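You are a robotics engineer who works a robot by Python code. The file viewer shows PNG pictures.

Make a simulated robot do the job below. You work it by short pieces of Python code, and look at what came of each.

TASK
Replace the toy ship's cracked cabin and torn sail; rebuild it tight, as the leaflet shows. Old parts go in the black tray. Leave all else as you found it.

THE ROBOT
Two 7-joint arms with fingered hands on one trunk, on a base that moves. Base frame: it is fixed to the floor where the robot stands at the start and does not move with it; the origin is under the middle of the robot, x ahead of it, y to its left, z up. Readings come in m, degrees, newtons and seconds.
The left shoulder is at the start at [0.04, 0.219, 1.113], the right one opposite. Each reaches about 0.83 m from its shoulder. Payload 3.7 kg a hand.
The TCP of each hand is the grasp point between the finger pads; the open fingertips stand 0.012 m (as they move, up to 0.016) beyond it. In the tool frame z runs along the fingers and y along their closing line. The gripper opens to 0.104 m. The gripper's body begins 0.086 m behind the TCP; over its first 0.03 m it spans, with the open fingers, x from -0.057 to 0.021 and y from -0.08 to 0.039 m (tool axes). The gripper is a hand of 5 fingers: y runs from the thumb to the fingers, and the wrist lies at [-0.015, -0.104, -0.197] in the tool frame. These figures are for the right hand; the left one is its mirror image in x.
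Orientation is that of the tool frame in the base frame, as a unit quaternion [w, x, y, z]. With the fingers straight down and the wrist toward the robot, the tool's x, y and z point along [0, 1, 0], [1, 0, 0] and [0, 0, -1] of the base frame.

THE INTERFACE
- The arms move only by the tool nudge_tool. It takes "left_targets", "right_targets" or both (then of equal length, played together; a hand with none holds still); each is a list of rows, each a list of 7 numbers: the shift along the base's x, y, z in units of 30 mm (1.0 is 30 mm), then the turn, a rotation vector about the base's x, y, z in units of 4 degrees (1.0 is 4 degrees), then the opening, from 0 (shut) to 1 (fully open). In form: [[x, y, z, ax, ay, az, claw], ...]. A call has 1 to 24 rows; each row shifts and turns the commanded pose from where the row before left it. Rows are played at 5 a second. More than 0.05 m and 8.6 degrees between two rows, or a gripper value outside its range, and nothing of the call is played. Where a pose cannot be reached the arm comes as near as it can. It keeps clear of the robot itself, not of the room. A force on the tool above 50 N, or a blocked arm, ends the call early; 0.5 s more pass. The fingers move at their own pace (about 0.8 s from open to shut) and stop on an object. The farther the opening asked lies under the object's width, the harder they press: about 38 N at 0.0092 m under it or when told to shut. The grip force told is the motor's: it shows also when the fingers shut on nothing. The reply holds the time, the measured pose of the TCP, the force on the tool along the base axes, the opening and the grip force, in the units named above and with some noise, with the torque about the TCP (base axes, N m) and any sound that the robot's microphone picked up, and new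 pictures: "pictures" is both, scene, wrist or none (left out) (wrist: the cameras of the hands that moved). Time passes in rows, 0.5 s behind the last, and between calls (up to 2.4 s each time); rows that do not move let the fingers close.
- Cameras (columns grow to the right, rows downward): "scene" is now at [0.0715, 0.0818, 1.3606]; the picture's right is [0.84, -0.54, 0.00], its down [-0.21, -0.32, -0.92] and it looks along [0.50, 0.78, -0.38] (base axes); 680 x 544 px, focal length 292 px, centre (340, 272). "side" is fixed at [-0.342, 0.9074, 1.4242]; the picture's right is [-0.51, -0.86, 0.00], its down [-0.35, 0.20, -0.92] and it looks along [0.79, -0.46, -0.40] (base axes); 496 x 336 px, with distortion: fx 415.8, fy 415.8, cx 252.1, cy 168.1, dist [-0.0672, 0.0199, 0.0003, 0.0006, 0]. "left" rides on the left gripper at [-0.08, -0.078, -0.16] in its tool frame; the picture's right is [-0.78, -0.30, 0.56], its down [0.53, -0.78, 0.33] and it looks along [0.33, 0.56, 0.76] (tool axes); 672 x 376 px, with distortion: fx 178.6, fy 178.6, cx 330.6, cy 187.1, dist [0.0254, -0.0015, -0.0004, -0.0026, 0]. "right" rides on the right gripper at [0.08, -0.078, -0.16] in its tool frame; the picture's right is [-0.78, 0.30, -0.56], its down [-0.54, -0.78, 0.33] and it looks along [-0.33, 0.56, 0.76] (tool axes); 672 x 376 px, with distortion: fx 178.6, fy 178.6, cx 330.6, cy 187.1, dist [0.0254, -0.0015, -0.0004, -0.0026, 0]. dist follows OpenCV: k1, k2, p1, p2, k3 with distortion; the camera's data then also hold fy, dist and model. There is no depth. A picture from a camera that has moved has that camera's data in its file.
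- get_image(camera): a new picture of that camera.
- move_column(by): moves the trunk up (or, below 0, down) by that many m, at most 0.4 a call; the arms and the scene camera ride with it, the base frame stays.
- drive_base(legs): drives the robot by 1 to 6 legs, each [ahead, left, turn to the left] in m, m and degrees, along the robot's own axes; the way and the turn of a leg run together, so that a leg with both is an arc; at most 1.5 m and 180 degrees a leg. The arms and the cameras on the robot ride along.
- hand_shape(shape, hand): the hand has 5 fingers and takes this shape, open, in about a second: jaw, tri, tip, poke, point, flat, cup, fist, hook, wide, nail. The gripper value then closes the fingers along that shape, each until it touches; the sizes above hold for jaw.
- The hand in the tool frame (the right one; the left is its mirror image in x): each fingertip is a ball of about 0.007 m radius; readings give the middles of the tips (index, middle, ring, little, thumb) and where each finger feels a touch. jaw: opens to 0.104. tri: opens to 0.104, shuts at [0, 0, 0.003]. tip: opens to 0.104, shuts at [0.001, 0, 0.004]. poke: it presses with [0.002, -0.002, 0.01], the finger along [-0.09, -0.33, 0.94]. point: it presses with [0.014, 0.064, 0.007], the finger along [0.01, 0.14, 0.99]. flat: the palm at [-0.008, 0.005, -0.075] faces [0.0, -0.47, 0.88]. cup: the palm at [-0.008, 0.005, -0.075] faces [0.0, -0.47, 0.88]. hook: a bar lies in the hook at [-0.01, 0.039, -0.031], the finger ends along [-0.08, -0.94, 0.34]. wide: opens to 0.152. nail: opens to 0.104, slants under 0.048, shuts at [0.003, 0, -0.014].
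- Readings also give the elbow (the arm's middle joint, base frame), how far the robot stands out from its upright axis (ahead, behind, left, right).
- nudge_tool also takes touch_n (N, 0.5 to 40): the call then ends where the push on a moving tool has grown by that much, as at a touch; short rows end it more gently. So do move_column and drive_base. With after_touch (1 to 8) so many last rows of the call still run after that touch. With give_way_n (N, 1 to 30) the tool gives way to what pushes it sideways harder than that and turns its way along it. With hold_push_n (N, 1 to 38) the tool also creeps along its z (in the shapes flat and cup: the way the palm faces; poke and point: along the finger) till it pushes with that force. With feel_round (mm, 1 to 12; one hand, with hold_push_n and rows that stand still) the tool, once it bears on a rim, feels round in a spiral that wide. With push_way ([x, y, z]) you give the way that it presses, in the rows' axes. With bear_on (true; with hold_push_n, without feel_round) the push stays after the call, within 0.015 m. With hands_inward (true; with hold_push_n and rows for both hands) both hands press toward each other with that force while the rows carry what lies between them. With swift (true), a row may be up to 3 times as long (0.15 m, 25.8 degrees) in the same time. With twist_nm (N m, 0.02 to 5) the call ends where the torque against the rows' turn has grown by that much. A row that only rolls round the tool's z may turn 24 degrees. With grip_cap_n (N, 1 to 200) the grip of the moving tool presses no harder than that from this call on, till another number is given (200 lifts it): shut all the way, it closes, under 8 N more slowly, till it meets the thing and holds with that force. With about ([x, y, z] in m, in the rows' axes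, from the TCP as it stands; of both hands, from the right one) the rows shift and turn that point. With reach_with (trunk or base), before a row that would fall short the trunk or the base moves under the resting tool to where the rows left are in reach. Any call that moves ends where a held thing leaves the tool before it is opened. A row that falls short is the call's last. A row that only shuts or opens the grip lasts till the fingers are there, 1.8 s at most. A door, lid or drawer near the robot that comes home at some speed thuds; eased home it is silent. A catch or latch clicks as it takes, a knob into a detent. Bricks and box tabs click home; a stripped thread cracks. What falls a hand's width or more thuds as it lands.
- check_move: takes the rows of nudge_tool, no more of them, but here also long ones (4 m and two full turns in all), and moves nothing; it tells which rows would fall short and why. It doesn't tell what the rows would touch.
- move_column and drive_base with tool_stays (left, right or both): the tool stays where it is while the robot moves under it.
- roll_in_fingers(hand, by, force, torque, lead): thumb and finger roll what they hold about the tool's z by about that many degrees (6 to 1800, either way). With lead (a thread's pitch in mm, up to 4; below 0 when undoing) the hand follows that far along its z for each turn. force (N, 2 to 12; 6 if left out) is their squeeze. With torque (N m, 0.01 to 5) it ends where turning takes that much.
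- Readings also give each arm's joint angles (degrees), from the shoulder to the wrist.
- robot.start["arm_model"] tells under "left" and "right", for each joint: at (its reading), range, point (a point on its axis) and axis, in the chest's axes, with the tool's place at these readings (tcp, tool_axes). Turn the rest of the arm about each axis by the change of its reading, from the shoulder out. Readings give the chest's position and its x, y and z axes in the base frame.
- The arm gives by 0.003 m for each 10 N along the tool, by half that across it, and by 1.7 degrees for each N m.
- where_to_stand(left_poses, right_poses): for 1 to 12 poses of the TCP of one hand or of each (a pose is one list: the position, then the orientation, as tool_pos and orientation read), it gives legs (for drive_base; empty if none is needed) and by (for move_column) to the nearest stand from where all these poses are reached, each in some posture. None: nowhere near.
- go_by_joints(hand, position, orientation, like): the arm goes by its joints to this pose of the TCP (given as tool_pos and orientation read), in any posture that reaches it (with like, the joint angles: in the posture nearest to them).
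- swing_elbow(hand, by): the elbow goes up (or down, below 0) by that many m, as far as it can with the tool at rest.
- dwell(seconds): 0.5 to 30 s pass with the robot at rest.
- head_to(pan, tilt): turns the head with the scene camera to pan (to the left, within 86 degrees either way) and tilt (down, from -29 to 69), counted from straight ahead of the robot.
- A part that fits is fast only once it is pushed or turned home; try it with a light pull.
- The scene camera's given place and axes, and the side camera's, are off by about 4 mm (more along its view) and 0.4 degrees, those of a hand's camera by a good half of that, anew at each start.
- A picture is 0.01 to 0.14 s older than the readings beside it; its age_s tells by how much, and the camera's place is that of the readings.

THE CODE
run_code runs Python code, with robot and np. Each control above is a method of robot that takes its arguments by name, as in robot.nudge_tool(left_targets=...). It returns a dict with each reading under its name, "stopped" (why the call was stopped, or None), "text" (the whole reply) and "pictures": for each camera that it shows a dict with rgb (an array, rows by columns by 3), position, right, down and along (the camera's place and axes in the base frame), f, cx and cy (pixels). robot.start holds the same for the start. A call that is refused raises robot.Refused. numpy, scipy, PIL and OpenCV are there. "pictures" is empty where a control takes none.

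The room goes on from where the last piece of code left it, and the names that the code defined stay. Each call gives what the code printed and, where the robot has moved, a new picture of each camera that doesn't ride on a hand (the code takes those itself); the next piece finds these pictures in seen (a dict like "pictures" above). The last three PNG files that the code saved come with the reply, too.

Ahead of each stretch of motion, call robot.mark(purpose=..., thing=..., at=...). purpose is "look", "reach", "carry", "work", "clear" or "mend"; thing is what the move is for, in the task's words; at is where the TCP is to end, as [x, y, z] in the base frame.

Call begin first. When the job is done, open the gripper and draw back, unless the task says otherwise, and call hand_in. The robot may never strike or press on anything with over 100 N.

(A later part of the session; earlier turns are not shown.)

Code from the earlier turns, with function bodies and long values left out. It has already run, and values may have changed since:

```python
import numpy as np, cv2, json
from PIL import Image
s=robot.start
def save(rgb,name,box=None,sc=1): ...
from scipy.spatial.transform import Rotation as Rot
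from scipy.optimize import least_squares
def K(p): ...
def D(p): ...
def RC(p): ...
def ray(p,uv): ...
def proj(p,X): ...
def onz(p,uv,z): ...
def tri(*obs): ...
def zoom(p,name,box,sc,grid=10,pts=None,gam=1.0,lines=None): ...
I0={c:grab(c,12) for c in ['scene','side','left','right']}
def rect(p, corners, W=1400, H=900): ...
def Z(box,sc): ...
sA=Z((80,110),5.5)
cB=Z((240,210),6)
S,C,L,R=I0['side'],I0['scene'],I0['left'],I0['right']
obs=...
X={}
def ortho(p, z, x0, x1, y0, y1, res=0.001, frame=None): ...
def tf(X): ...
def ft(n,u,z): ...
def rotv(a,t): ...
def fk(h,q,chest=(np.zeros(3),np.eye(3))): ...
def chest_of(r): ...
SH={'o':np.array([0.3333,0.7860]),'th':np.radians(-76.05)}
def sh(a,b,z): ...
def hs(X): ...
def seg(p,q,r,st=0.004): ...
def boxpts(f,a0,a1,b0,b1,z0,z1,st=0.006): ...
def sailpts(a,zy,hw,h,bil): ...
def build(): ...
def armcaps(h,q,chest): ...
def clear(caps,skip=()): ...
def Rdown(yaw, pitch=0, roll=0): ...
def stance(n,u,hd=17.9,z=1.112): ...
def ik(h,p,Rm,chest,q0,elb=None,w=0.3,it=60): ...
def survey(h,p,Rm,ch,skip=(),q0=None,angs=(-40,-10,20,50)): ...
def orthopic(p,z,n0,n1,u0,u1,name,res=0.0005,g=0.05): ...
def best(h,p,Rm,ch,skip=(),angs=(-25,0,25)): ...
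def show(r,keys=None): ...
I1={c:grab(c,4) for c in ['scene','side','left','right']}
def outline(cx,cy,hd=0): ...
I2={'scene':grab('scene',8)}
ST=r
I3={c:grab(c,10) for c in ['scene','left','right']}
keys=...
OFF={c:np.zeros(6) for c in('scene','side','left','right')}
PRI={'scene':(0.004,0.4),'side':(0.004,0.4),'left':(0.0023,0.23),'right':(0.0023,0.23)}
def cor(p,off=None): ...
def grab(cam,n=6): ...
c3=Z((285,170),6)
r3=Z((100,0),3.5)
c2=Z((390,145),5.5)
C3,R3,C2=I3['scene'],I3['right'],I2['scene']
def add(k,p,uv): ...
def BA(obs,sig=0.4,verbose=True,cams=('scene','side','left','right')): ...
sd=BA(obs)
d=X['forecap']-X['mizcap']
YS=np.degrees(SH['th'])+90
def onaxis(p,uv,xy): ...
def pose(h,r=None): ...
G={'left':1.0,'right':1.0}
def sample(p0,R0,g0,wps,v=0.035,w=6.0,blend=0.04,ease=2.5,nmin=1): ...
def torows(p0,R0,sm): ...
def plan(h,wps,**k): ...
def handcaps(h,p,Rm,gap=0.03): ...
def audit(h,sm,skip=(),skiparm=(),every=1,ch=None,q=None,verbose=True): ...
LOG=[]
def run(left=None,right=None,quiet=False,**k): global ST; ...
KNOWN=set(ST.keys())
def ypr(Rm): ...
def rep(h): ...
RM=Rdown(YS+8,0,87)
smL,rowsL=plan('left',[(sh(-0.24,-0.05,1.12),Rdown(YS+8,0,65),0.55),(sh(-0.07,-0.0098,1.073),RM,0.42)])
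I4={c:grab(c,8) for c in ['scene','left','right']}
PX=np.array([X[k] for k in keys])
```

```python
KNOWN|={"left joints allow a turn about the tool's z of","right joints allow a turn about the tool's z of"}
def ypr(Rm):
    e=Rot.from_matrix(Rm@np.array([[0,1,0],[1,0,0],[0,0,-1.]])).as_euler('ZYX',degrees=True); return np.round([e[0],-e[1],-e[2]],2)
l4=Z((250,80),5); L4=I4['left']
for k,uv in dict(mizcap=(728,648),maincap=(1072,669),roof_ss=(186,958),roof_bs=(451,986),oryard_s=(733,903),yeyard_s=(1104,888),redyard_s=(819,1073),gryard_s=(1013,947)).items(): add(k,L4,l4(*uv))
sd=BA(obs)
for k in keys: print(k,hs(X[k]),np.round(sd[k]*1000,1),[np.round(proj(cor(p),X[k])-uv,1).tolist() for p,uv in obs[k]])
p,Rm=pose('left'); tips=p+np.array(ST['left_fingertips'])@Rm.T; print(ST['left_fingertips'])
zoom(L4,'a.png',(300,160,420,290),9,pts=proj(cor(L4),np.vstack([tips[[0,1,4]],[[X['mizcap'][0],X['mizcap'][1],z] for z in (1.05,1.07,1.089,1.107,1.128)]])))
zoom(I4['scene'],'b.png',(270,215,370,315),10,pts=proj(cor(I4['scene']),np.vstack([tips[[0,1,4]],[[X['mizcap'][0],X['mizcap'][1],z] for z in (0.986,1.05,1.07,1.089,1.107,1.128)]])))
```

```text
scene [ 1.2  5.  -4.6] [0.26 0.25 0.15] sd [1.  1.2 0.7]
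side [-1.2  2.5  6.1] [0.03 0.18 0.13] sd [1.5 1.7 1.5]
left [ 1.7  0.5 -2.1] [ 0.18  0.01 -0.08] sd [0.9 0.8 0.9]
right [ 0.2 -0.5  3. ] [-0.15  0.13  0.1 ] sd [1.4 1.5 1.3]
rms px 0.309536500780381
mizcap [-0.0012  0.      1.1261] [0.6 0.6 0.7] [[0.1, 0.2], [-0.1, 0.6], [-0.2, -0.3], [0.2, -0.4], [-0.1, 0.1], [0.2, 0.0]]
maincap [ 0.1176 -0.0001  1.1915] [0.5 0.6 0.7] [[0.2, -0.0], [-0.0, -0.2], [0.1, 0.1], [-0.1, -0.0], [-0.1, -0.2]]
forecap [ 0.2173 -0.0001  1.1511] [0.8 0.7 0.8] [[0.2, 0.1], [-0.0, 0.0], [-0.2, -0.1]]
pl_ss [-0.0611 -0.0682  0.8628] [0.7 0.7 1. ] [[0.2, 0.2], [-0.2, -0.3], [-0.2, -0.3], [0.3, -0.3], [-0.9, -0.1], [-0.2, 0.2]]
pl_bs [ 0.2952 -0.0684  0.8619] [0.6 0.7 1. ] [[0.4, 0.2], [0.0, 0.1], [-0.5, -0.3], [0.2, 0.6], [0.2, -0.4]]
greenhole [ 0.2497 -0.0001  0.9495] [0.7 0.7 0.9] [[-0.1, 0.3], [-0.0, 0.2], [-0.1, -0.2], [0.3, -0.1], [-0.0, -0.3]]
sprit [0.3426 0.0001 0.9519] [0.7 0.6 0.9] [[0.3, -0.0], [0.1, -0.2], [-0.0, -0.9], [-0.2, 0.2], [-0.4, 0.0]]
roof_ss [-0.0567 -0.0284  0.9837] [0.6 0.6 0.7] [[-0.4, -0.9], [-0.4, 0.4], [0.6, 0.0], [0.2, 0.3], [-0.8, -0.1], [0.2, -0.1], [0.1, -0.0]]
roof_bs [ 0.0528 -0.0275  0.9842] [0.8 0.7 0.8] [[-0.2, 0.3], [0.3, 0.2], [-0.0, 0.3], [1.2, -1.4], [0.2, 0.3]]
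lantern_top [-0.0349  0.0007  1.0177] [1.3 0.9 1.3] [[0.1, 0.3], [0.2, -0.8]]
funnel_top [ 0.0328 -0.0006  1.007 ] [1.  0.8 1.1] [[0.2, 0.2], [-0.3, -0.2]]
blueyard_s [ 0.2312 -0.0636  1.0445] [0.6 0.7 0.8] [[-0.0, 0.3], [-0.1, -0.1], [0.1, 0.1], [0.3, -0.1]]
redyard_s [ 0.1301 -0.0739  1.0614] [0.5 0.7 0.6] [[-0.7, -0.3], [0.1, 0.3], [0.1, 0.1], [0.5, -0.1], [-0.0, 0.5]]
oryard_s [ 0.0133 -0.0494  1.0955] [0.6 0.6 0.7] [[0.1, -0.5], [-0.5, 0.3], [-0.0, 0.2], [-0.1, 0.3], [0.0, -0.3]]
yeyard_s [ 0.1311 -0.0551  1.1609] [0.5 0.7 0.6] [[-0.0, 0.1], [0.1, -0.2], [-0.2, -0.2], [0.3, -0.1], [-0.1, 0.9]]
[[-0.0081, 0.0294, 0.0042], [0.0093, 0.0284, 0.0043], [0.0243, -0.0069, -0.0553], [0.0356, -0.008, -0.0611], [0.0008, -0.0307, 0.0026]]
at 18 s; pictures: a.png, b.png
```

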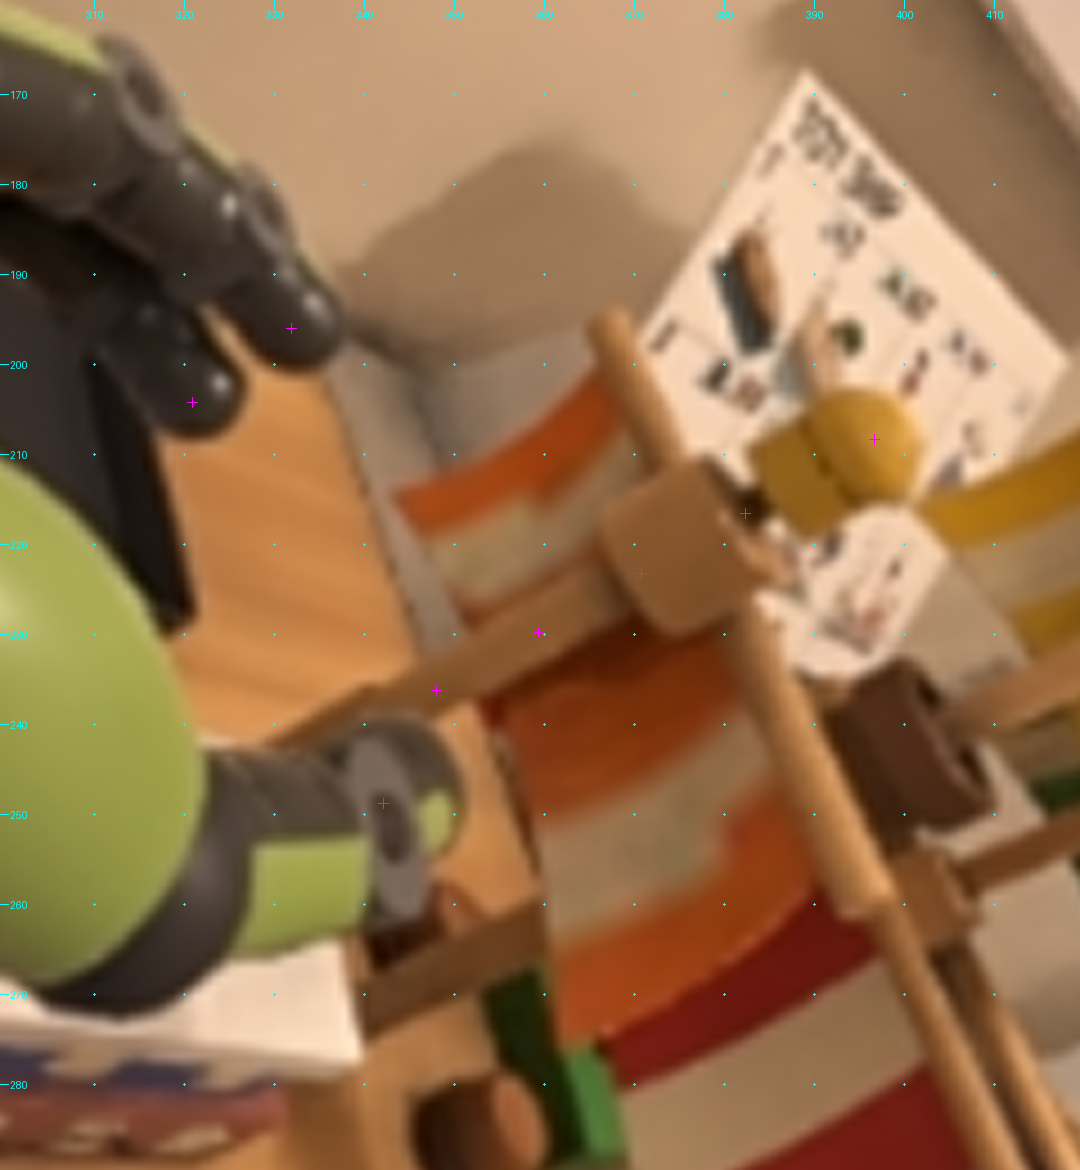

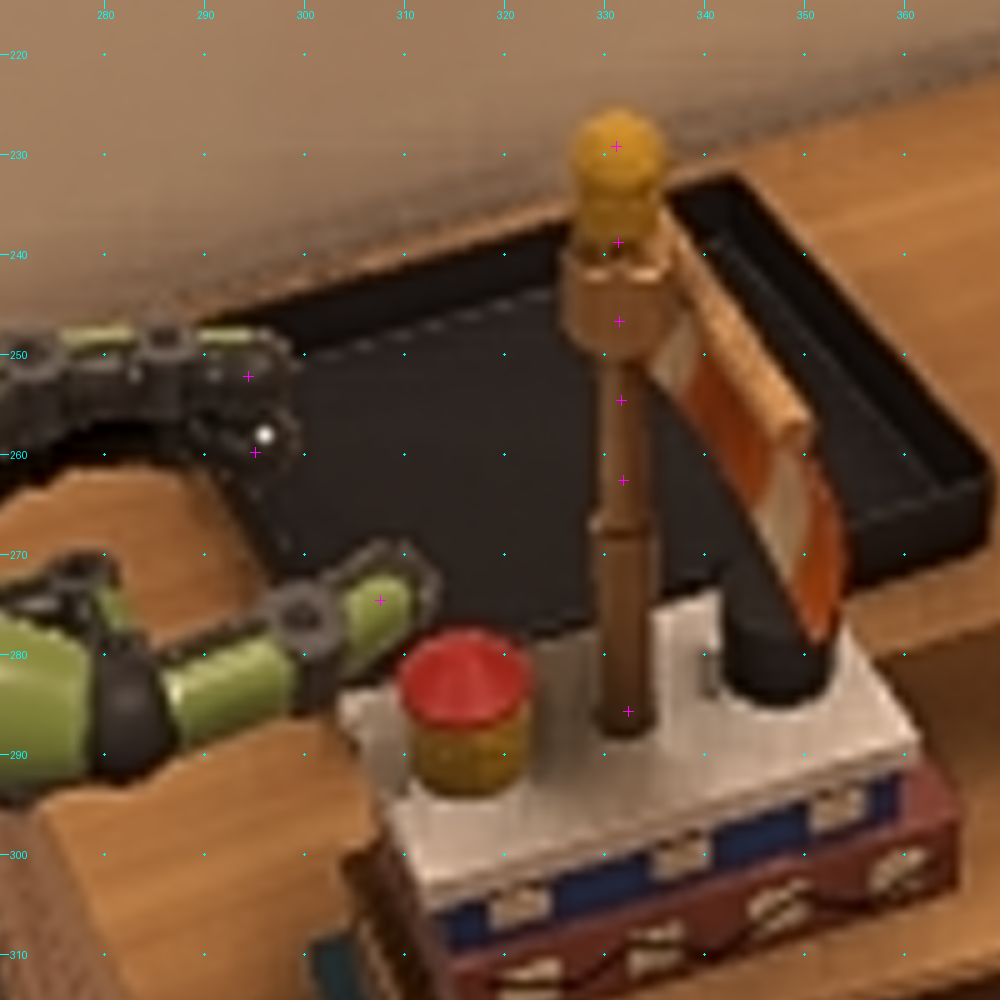

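```python
SH['o']=X['mizcap'][:2].copy(); d=X['forecap']-X['mizcap']; SH['th']=np.arctan2(d[1],d[0]); YS=np.degrees(SH['th'])+90; OB=build()
RM=Rdown(YS+8,0,88)
pg=sh(0,0,1.067)-RM[:,2]*0.0037
sm,rows=plan('left',[(pg,RM,0.24)],v=0.016,ease=2)
run(left=rows); print(pg,ypr(RM))
I5={c:grab(c,5) for c in ['scene','left']}
p,Rm=pose('left'); tips=p+np.array(ST['left_fingertips'])@Rm.T; print([hs(t) for t in tips])
def two(name,ims):
    ims=[Image.open(i).copy() if isinstance(i,str) else i for i in ims]
    o=Image.new('RGB',(sum(i.width for i in ims),max(i.height for i in ims))); x=0
    for i in ims: o.paste(i,(x,0)); x+=i.width
    o.save(name)
import io
def zz(p,c,half,sc,pts=None,grid=10,gam=1.0,lines=None):
    # zoom around a 3D point or pixel
    q=cor(p); uv=proj(q,c) if len(c)==3 else np.array(c); hw,hh=(half,half) if np.isscalar(half) else half
    box=(int(uv[0]-hw),int(uv[1]-hh),int(uv[0]-hw)+2*hw,int(uv[1]-hh)+2*hh)
    b=io.BytesIO(); b.name='x.png'
    im=zoom(p,b,box,sc,grid=grid,pts=None if pts is None else proj(q,np.array(pts)),gam=gam,lines=None if lines is None else [proj(q,np.array(L)) for L in lines])
    print(p['cam'],'box',box[:2],'sc',sc); return im
pts=np.vstack([tips[[0,1,4]],[sh(0,0,z) for z in (1.05,1.07,1.088,1.126)]])
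two('a.png',[zz(I5['left'],pg,45,7,pts),zz(I5['scene'],pg,40,8,pts)])
```

```text
left t 19.5 p [0.3336 0.7855 1.0676] ship [-0.0027 -0.0004  1.0676] ypr [22.08 -0.01 87.96] F [-0.1, 0.2, -0.4] T [-0.02, -0.01, 0.02] gap 0.0252 grip 0.0 q [32.9, 20.8, -49.9, 111.5, -11.5, -38.1, 135.8] elb [0.369 1.1   0.959]
[0.3333 0.7864 1.0671] [21.97 -0.   88.  ]
[array([-0.0008,  0.0187,  1.0751]), array([-0.0013,  0.0196,  1.0588]), array([-0.0573, -0.0152,  1.0453]), array([-0.0633, -0.0172,  1.0342]), array([ 0.0027, -0.0207,  1.0668])]
left box (285, 175) sc 7
scene box (289, 216) sc 8
at 20 s; pictures: scene, side, a.png
```

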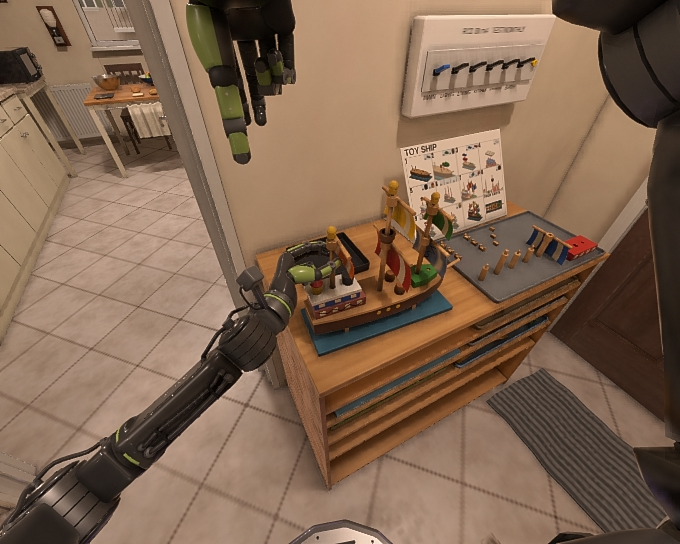

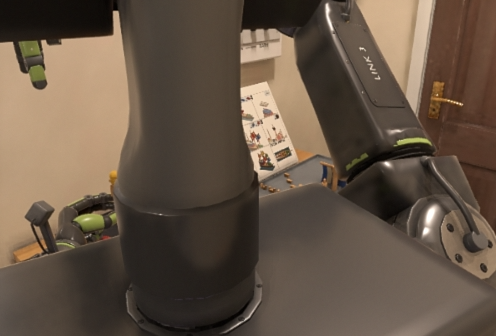

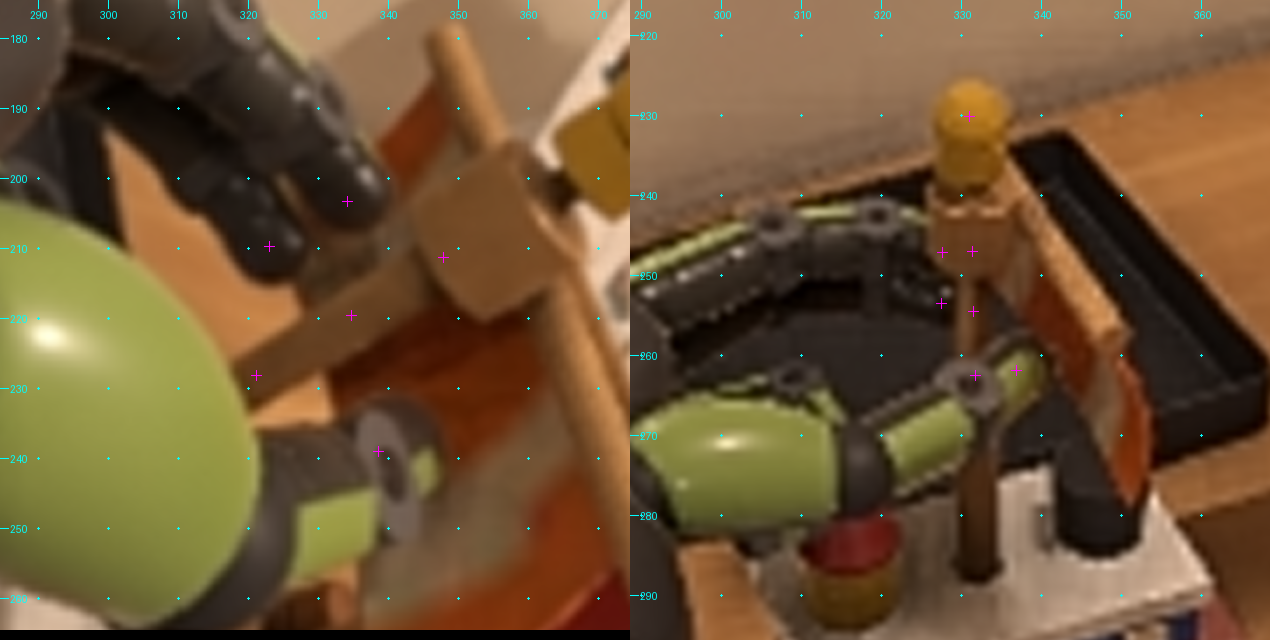

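```python
def row(d=(0,0,0),rv=(0,0,0),g=None): return [float(x) for x in list(np.array(d)/0.03)+list(np.array(rv)/4)]+[float(g)]
def tipsw(h):
    p,Rm=pose(h); return p+np.array(ST[h+'_fingertips'])@Rm.T
robot.mark(purpose='work',thing='rear mast of the toy ship',at=[float(v) for v in sh(0,0,1.155)])
r=run(left=[row(-RM[:,2]*0.0006,g=0.12),row(g=0),row(g=0),row(g=0)],grip_cap_n=22)
print(ST['left_fingertips']); print(r['text'][-600:])
MAST0=pose('left')
I6={c:grab(c,6) for c in ['scene','left','right']}
```

```text
left t 21.4 p [0.3322 0.785  1.0693] ship [-0.0026 -0.0019  1.0693] ypr [22.08  0.17 88.22] F [-1.6, -0.9, 2.0] T [0.04, -0.08, 0.0] gap 0.0091 grip 21.9 q [32.9, 20.8, -49.9, 111.5, -11.6, -38.1, 135.8] elb [0.37  1.099 0.958]
  extra {'left_mean force': [-0.8, -1.11, 0.91], 'left_touch': [[-0.0061, 0.006, 0.0012], [0.0098, 0.0061, 0.0009], None, None, [-0.0002, -0.0016, 0.0006]], 'right_mean force': [0.16, 0.25, -0.16]}
[[-0.0069, 0.0097, 0.0028], [0.0102, 0.0096, 0.0029], [0.0242, -0.0057, -0.0637], [0.0364, -0.008, -0.0699], [-0.0007, -0.0064, 0.001]]
ingertips: [[0.0083, 0.0585, 0.0034], [-0.0099, 0.0589, 0.0032], [-0.024, -0.0071, -0.0547], [-0.0368, -0.0075, -0.0606], [0.0005, -0.0599, 0.0019]]
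right_joint angles: [132.7, 8.7, -80.7, 81.0, -85.9, 100.9, -106.9]
right_elbow: [0.0653, 0.5926, 1.42]
left joints allow a turn about the tool's z of: [320.0, -130.0]
trunk travel left (down, up): [-0.44, 0.031]
robot x, y, heading: [-0.2056, 0.843, 0.1]
stands out: [0.573, 0.314, 0.39, 0.313]
chest position: [-0.2017, 0.8441, 1.2033]
chest axes: [[1.0, -0.0033, -0.0018], [0.0033, 1.0, -0.0002], [0.0018, 0.0001, 1.0]]
head pan, tilt: [-7.9, 42.0]
at 21 s; pictures: scene, side
```

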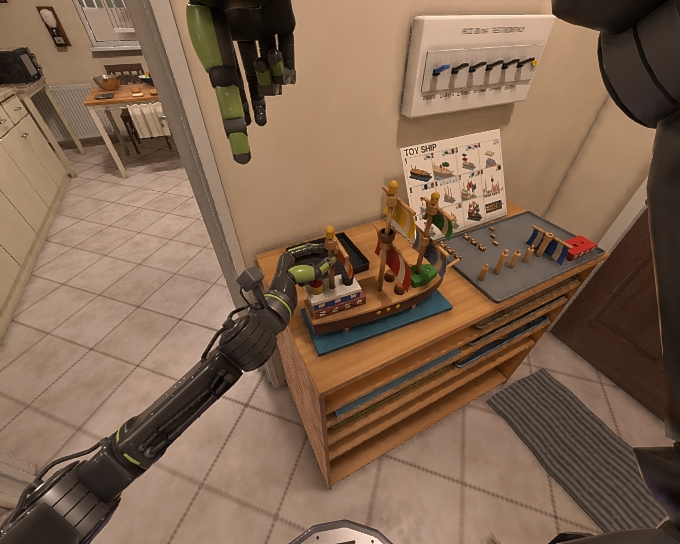

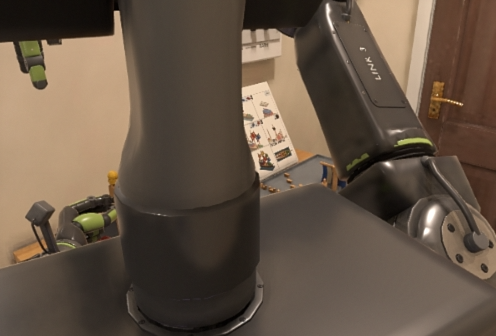

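```python
r=run(left=[row((0,0,0.0015),g=0)]*3+[row(g=0)]*2)
print(ST['left_fingertips'],ST['chest axes'])
I7={c:grab(c,6) for c in ['scene','left','right']}
c=sh(0,0,0.96)
two('a.png',[zz(I6['scene'],c,(45,55),7),zz(I7['scene'],c,(45,55),7)])
```

```text
left t 22.6 p [0.3334 0.7836 1.0698] ship [-0.0009 -0.0011  1.0698] ypr [22.08 -0.1  87.82] F [-1.6, -1.3, -6.5] T [0.0, 0.02, 0.01] gap 0.009 grip 22.4 q [33.2, 20.8, -49.9, 111.9, -11.0, -38.8, 135.5] elb [0.371 1.096 0.956]
  extra {'left_mean force': [-1.94, -1.68, -5.82], 'left_touch': [[-0.0068, 0.0063, 0.0016], [0.0103, 0.0059, 0.0009], None, None, [0.0007, -0.0023, 0.0008]], 'right_mean force': [-0.11, -0.1, 0.17]}
[[-0.0069, 0.0097, 0.0028], [0.0102, 0.0096, 0.0029], [0.0252, -0.0048, -0.0652], [0.0365, -0.0061, -0.0705], [0.0008, -0.007, 0.0009]] [[1.0, -0.0033, -0.0025], [0.0033, 1.0, 0.0], [0.0025, 0.0, 1.0]]
scene box (287, 239) sc 7
scene box (287, 239) sc 7
at 23 s; pictures: scene, side, a.png
```

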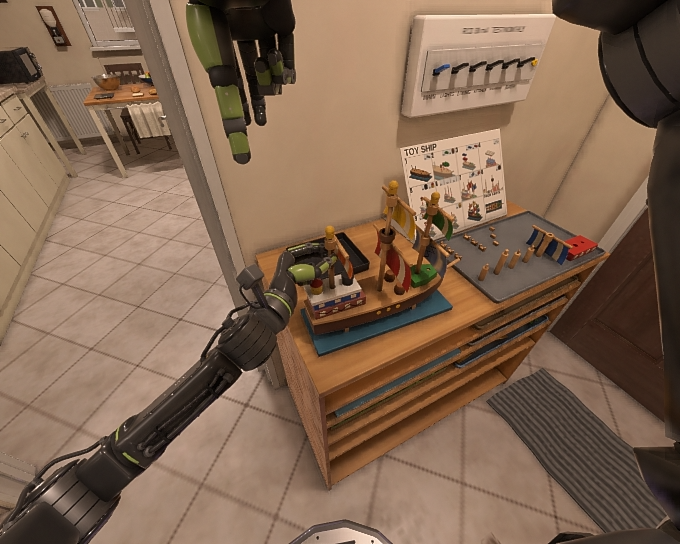

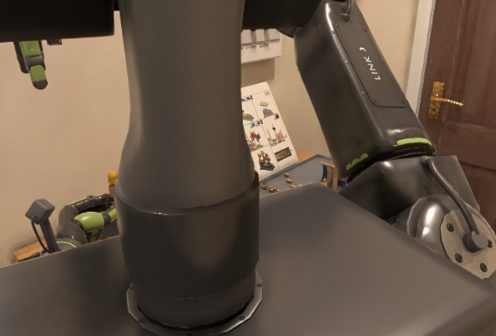

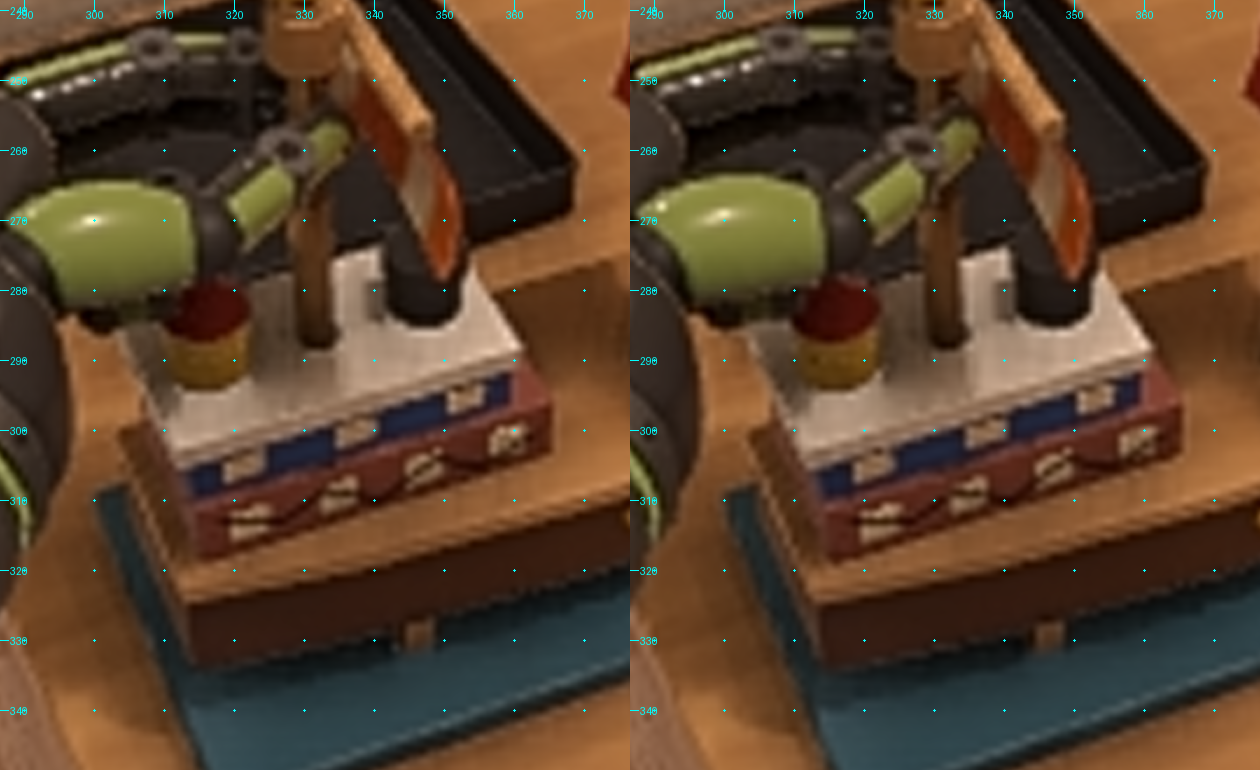

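```python
for I,r_ in [(I0,s),(I4,LOG[0]),(I5,LOG[1]),(I6,LOG[2]),(I7,LOG[3])]:
    for h in('left','right'):
        if h in I:
            p,Rm=pose(h,r_); c=I[h]; print(h,p,Rm.T@(c['position']-p),(Rm.T@RC(c).T)[:,2],'fk',fk(h,r_[h+'_joint angles'],chest_of(r_))[0]-p)
for r_ in LOG: print(r_['right_tool_pos'],r_['right_orientation'],r_['chest position'],r_['chest axes'][2])
```

```text
left [0.3006 0.4466 1.1657] [-0.0815 -0.0783 -0.1602] [0.3333 0.5542 0.7626] fk [-0.0014 -0.0039  0.0014]
right [0.4248 0.0382 1.2389] [ 0.079  -0.0791 -0.1596] [-0.3311  0.5574  0.7614] fk [-0.002  -0.0035  0.0005]
left [0.3081 0.8464 1.0741] [-0.0804 -0.0774 -0.1589] [0.334  0.5576 0.76  ] fk [-0.0014 -0.0026  0.0015]
right [0.2218 0.8792 1.3304] [ 0.0801 -0.0764 -0.1586] [-0.3338  0.5559  0.7613] fk [-0.001  -0.0021 -0.0004]
left [0.3336 0.7855 1.0676] [-0.0799 -0.0775 -0.1587] [0.3314 0.5566 0.7618] fk [-0.0015 -0.0027  0.0013]
left [0.3322 0.785  1.0693] [-0.0792 -0.0773 -0.1583] [0.3363 0.5573 0.7591] fk [-0.0007 -0.0021 -0.0003]
right [0.2221 0.8788 1.3284] [ 0.0805 -0.0781 -0.1596] [-0.3354  0.5563  0.7602] fk [-0.0015 -0.0023  0.0016]
left [0.3334 0.7836 1.0698] [-0.0806 -0.0777 -0.1603] [0.3317 0.558  0.7606] fk [ 0.0001 -0.0021 -0.0007]
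right [0.2221 0.8786 1.3284] [ 0.0807 -0.0775 -0.1595] [-0.3361  0.5556  0.7604] fk [ 0.0003 -0.0032  0.    ]
[0.2218, 0.8792, 1.3304] [0.0, 0.708, 0.706, -0.002] [-0.2012, 0.8445, 1.2037] [0.002, 0.0008, 1.0]
[0.2222, 0.8793, 1.3284] [0.0, 0.708, 0.707, -0.002] [-0.201, 0.8441, 1.2035] [0.0022, 0.0004, 1.0]
[0.2221, 0.8788, 1.3284] [-0.001, 0.708, 0.706, -0.001] [-0.2017, 0.8441, 1.2033] [0.0018, 0.0001, 1.0]
[0.2221, 0.8786, 1.3284] [-0.001, 0.708, 0.707, -0.001] [-0.199, 0.8429, 1.2013] [0.0025, 0.0, 1.0]
at 23 s; pictures: none, as the robot has not moved
```

```python
for c in('right','scene'):
    for I in(I3,I4,I6,I7): print(c,I[c]['position'],I[c]['along'],I[c]['right'])
print('left'); 
for I in(I5,I6,I7): print(I['left']['position'],I['left']['along'],I['left']['right'])
r=robot.get_image(camera='left'); print(r['text'],r['taken'],r['pictures']['left']['position'],r['pictures']['left']['age_s'])
print(seen.keys(),seen['scene']['position'])
```

```text
right [0.1458 0.9604 1.489 ] [ 0.553  -0.3377 -0.7616] [ 0.2949 -0.7757  0.558 ]
right [0.1461 0.96   1.489 ] [ 0.5528 -0.3375 -0.7619] [ 0.295  -0.7759  0.5577]
right [0.1447 0.9595 1.4882] [ 0.5532 -0.337  -0.7618] [ 0.2955 -0.7756  0.5578]
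right [0.1452 0.9594 1.4881] [ 0.553  -0.3369 -0.762 ] [ 0.2958 -0.7756  0.5576]
scene [-0.0979  0.8346  1.42  ] [ 0.7347 -0.1064 -0.67  ] [-0.1413 -0.99    0.0022]
scene [-0.0962  0.8326  1.4205] [ 0.7339 -0.1056 -0.671 ] [-0.1414 -0.9899  0.0011]
scene [-0.0966  0.8317  1.4203] [ 0.7341 -0.1052 -0.6709] [-0.1414 -0.9899  0.0004]
scene [-0.0955  0.8316  1.4202] [ 0.7336 -0.1051 -0.6714] [-0.1415 -0.9899  0.0004]
left
[0.2032 0.9007 1.1531] [ 0.7975 -0.4853 -0.3585] [-0.0558 -0.651   0.757 ]
[0.2018 0.9002 1.1531] [ 0.7987 -0.4836 -0.358 ] [-0.0553 -0.6515  0.7566]
[0.2025 0.9001 1.1566] [ 0.7975 -0.4831 -0.3614] [-0.0539 -0.6536  0.7549]
taken  [0.2025 0.9001 1.1566] 0.04
dict_keys(['scene', 'side']) [-0.0955  0.8316  1.4202]
at 23 s; pictures: none, as the robot has not moved
```

```python
r=run(left=[row((0,0,0.0015),g=0)]*3+[row(g=0)]*2)
I8={c:grab(c,6) for c in ['scene','left','right']}
c=sh(0,0,0.96)
two('a.png',[zz(I8['scene'],c,(45,55),7),zz(I8['left'],sh(0,0,1.03),(55,55),7)])
```

```text
left t 23.7 p [0.3328 0.7842 1.074 ] ship [-0.0016 -0.0015  1.074 ] ypr [22.2  -0.12 87.93] F [-0.2, -2.3, -7.1] T [0.02, 0.01, -0.01] gap 0.009 grip 21.9 q [33.7, 20.8, -49.9, 112.4, -10.4, -39.6, 135.2] elb [0.374 1.099 0.961]
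  extra {'left_mean force': [-1.19, -1.51, -7.3], 'left_touch': [[-0.0069, 0.0062, 0.001], [0.01, 0.006, 0.0007], None, None, [0.0012, -0.0021, -0.0002]], 'right_mean force': [0.06, 0.3, 0.13]}
scene box (287, 239) sc 7
left box (248, 181) sc 7
at 24 s; pictures: scene, side, a.png
```

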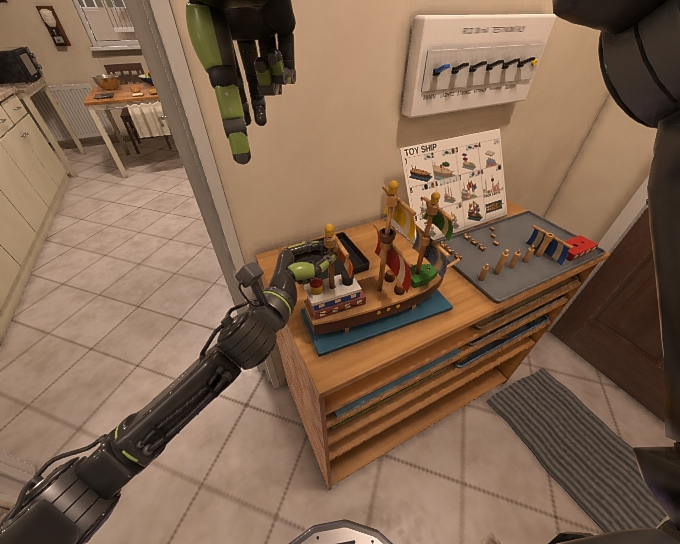

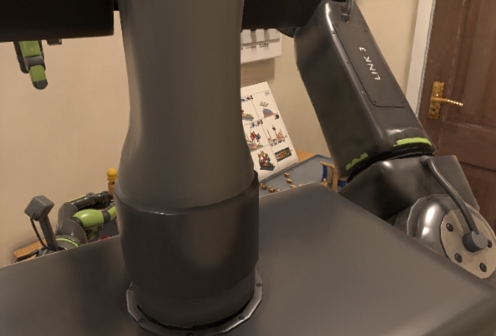

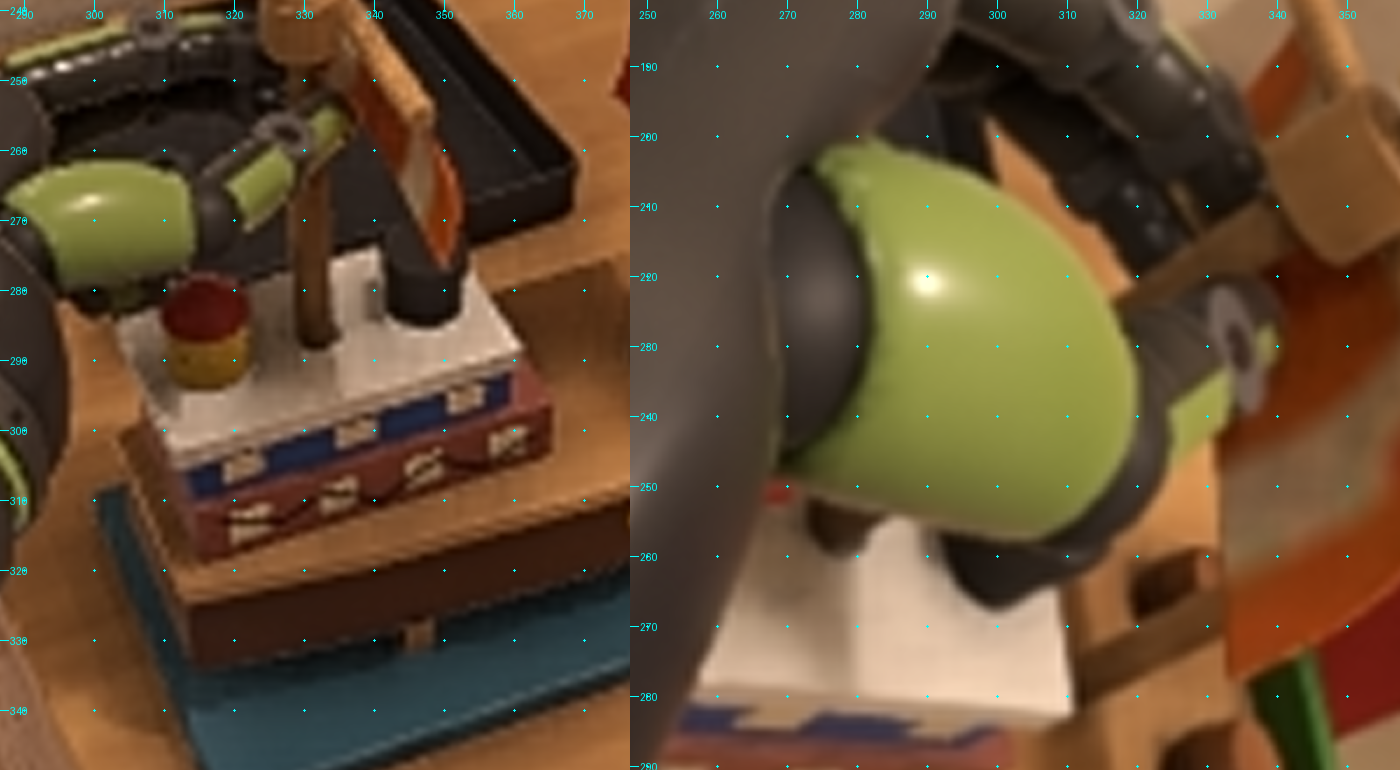

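```python
r=run(left=[row((0,0,d),g=0) for d in (0.002,0.003,0.003,0.004,0.005,0.006,0.008,0.009,0.010,0.010,0.009,0.006,0.003)])
I9={c:grab(c,8) for c in ['scene','left','right']}
c=sh(0,0,1.04)
two('a.png',[zz(I9['scene'],c,(45,65),7),zz(I9['left'],sh(0,0,1.05),(55,65),7)])
```

```text
left t 26.6 p [0.3335 0.7863 1.1552] ship [-0.0035 -0.0003  1.1552] ypr [22.08 -0.01 87.96] F [-0.7, 0.0, -0.5] T [0.0, 0.01, 0.01] gap 0.009 grip 21.8 q [45.1, 21.1, -49.4, 117.2, 0.7, -50.9, 132.9] elb [0.414 1.088 0.998]
  extra {'left_touch': [[-0.0078, 0.0063, 0.0003], [0.007, 0.0067, 0.0014], None, None, [-0.0014, -0.0019, -0.0004]]}
scene box (286, 201) sc 7
left box (216, 194) sc 7
at 27 s; pictures: scene, side, a.png
```

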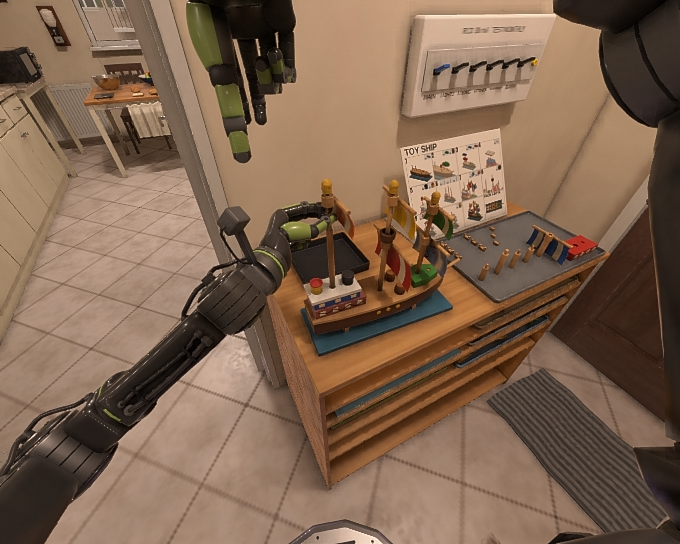

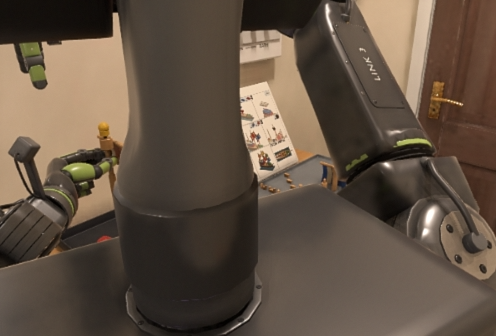

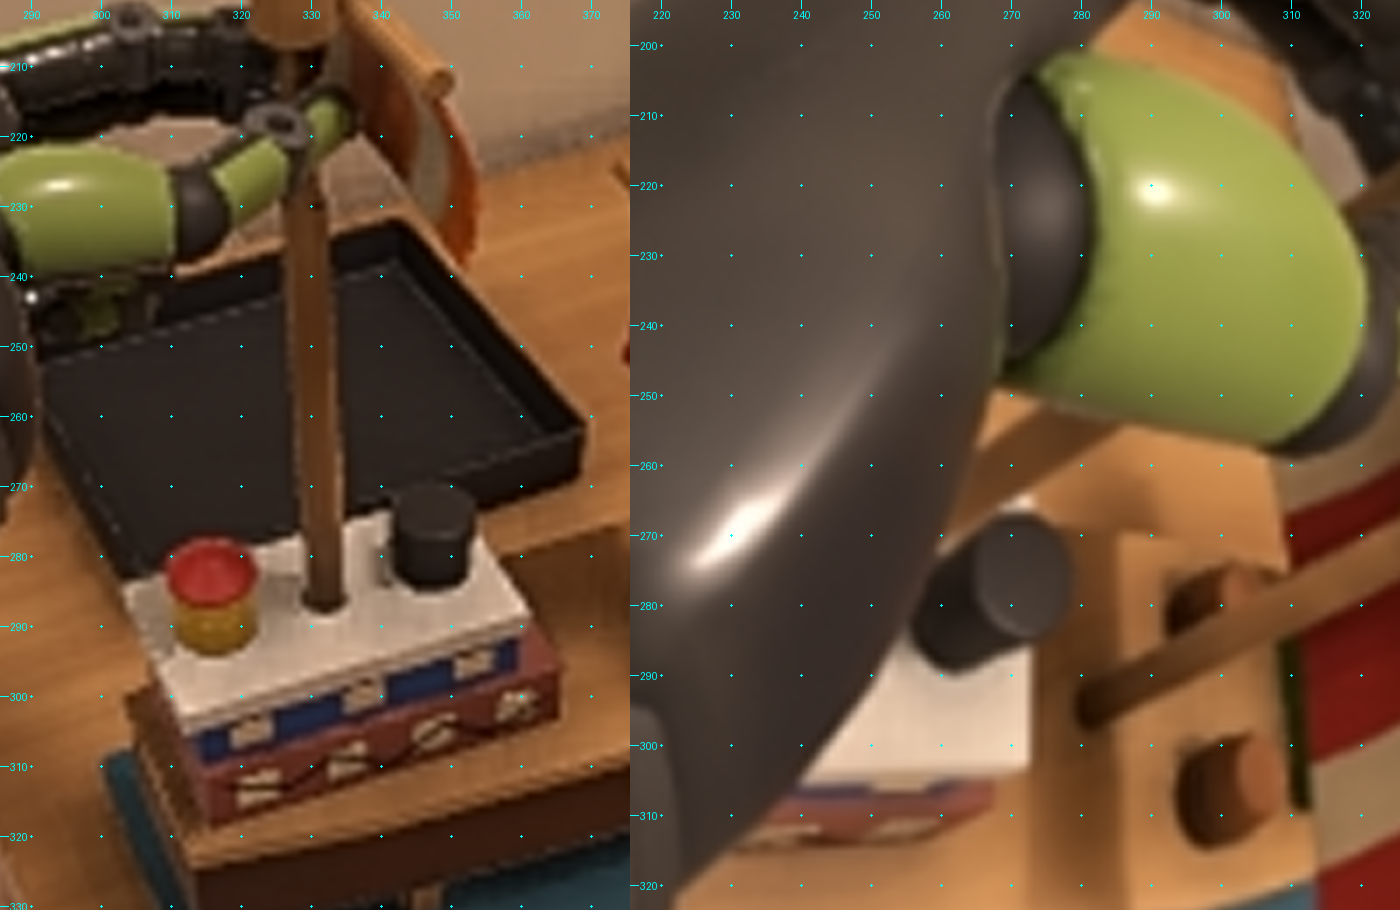

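```python
robot.mark(purpose='carry',thing='rear mast of the toy ship',at=[float(v) for v in sh(-0.2,-0.15,1.15)])
r=run(left=[row((0,0,d),g=0) for d in (0.003,0.007,0.01,0.012,0.01,0.006,0.002)])
MAST1=pose('left')
I10={c:grab(c,8) for c in ['scene','left','right']}
c=sh(0,0,1.04)
two('a.png',[zz(I10['scene'],c,(45,65),7),zz(I10['right'],sh(0,0,1.03),(45,45),8)])
```

```text
left t 28.3 p [0.3328 0.7868 1.204 ] ship [-0.0042 -0.0009  1.204 ] ypr [22.26  0.04 88.02] F [0.6, -0.1, 0.1] T [0.01, -0.01, 0.0] gap 0.0 grip 10.2 q [52.3, 20.0, -47.8, 118.2, 7.3, -57.3, 131.5] elb [0.438 1.074 1.027]
scene box (286, 201) sc 7
right box (263, 176) sc 8
at 28 s; pictures: scene, side, a.png
```

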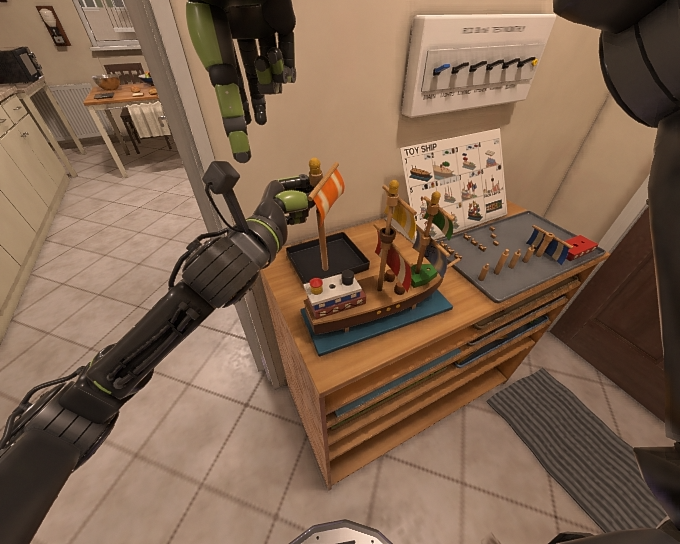

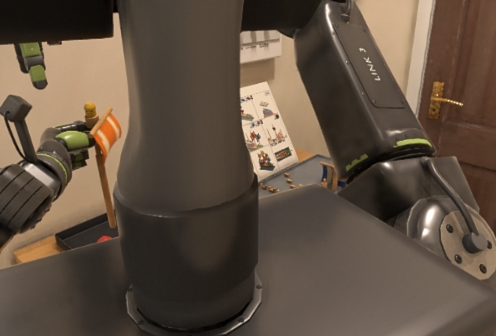

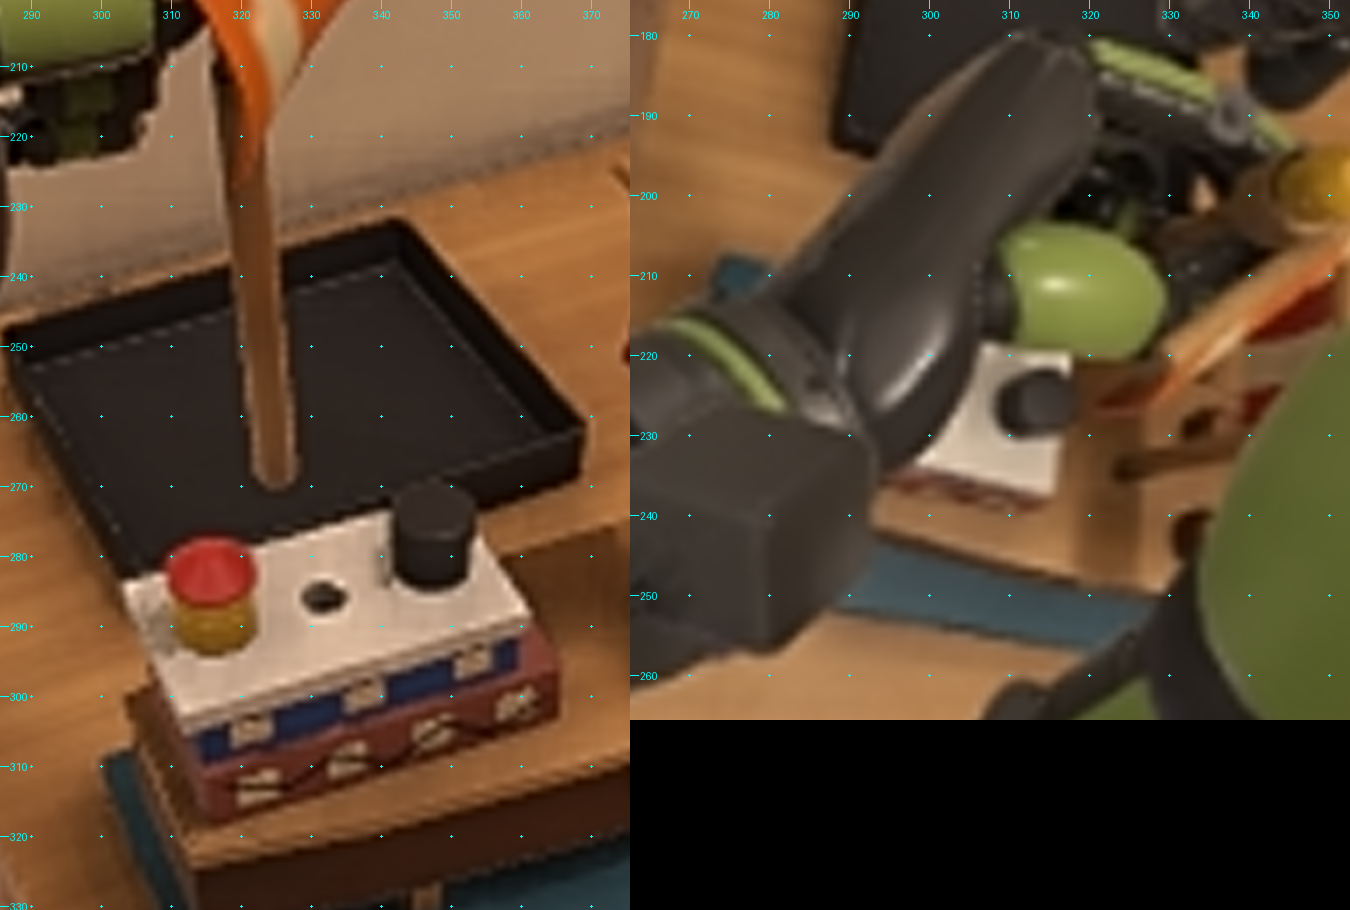

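```python
print(ST['left_fingertips'],ST.get('left_touch'))
p,Rm=pose('left'); tips=tipsw('left')
two('a.png',[zz(I10['left'],p,(65,65),8,tips[[0,1,4]],gam=0.7)])
two('b.png',[zz(I10['scene'],p,(45,50),8,tips[[0,1,4]],gam=0.7),zz(I10['right'],p,(40,50),8,tips[[0,1,4]],gam=0.7)])
I10['side']=grab('side',8)
two('c.png',[zz(I10['side'],p-[0,0,0.05],(50,70),7,tips[[0,1,4]],gam=0.7)])
```

```text
[[-0.0075, 0.0062, 0.0049], [0.0081, -0.0007, 0.0018], [0.0249, -0.0036, -0.066], [0.037, -0.0038, -0.0697], [-0.001, 0.0019, 0.0005]] None
left box (267, 155) sc 8
scene box (282, 139) sc 8
right box (304, 155) sc 8
side box (59, 90) sc 7
at 28 s; pictures: a.png, b.png, c.png
```

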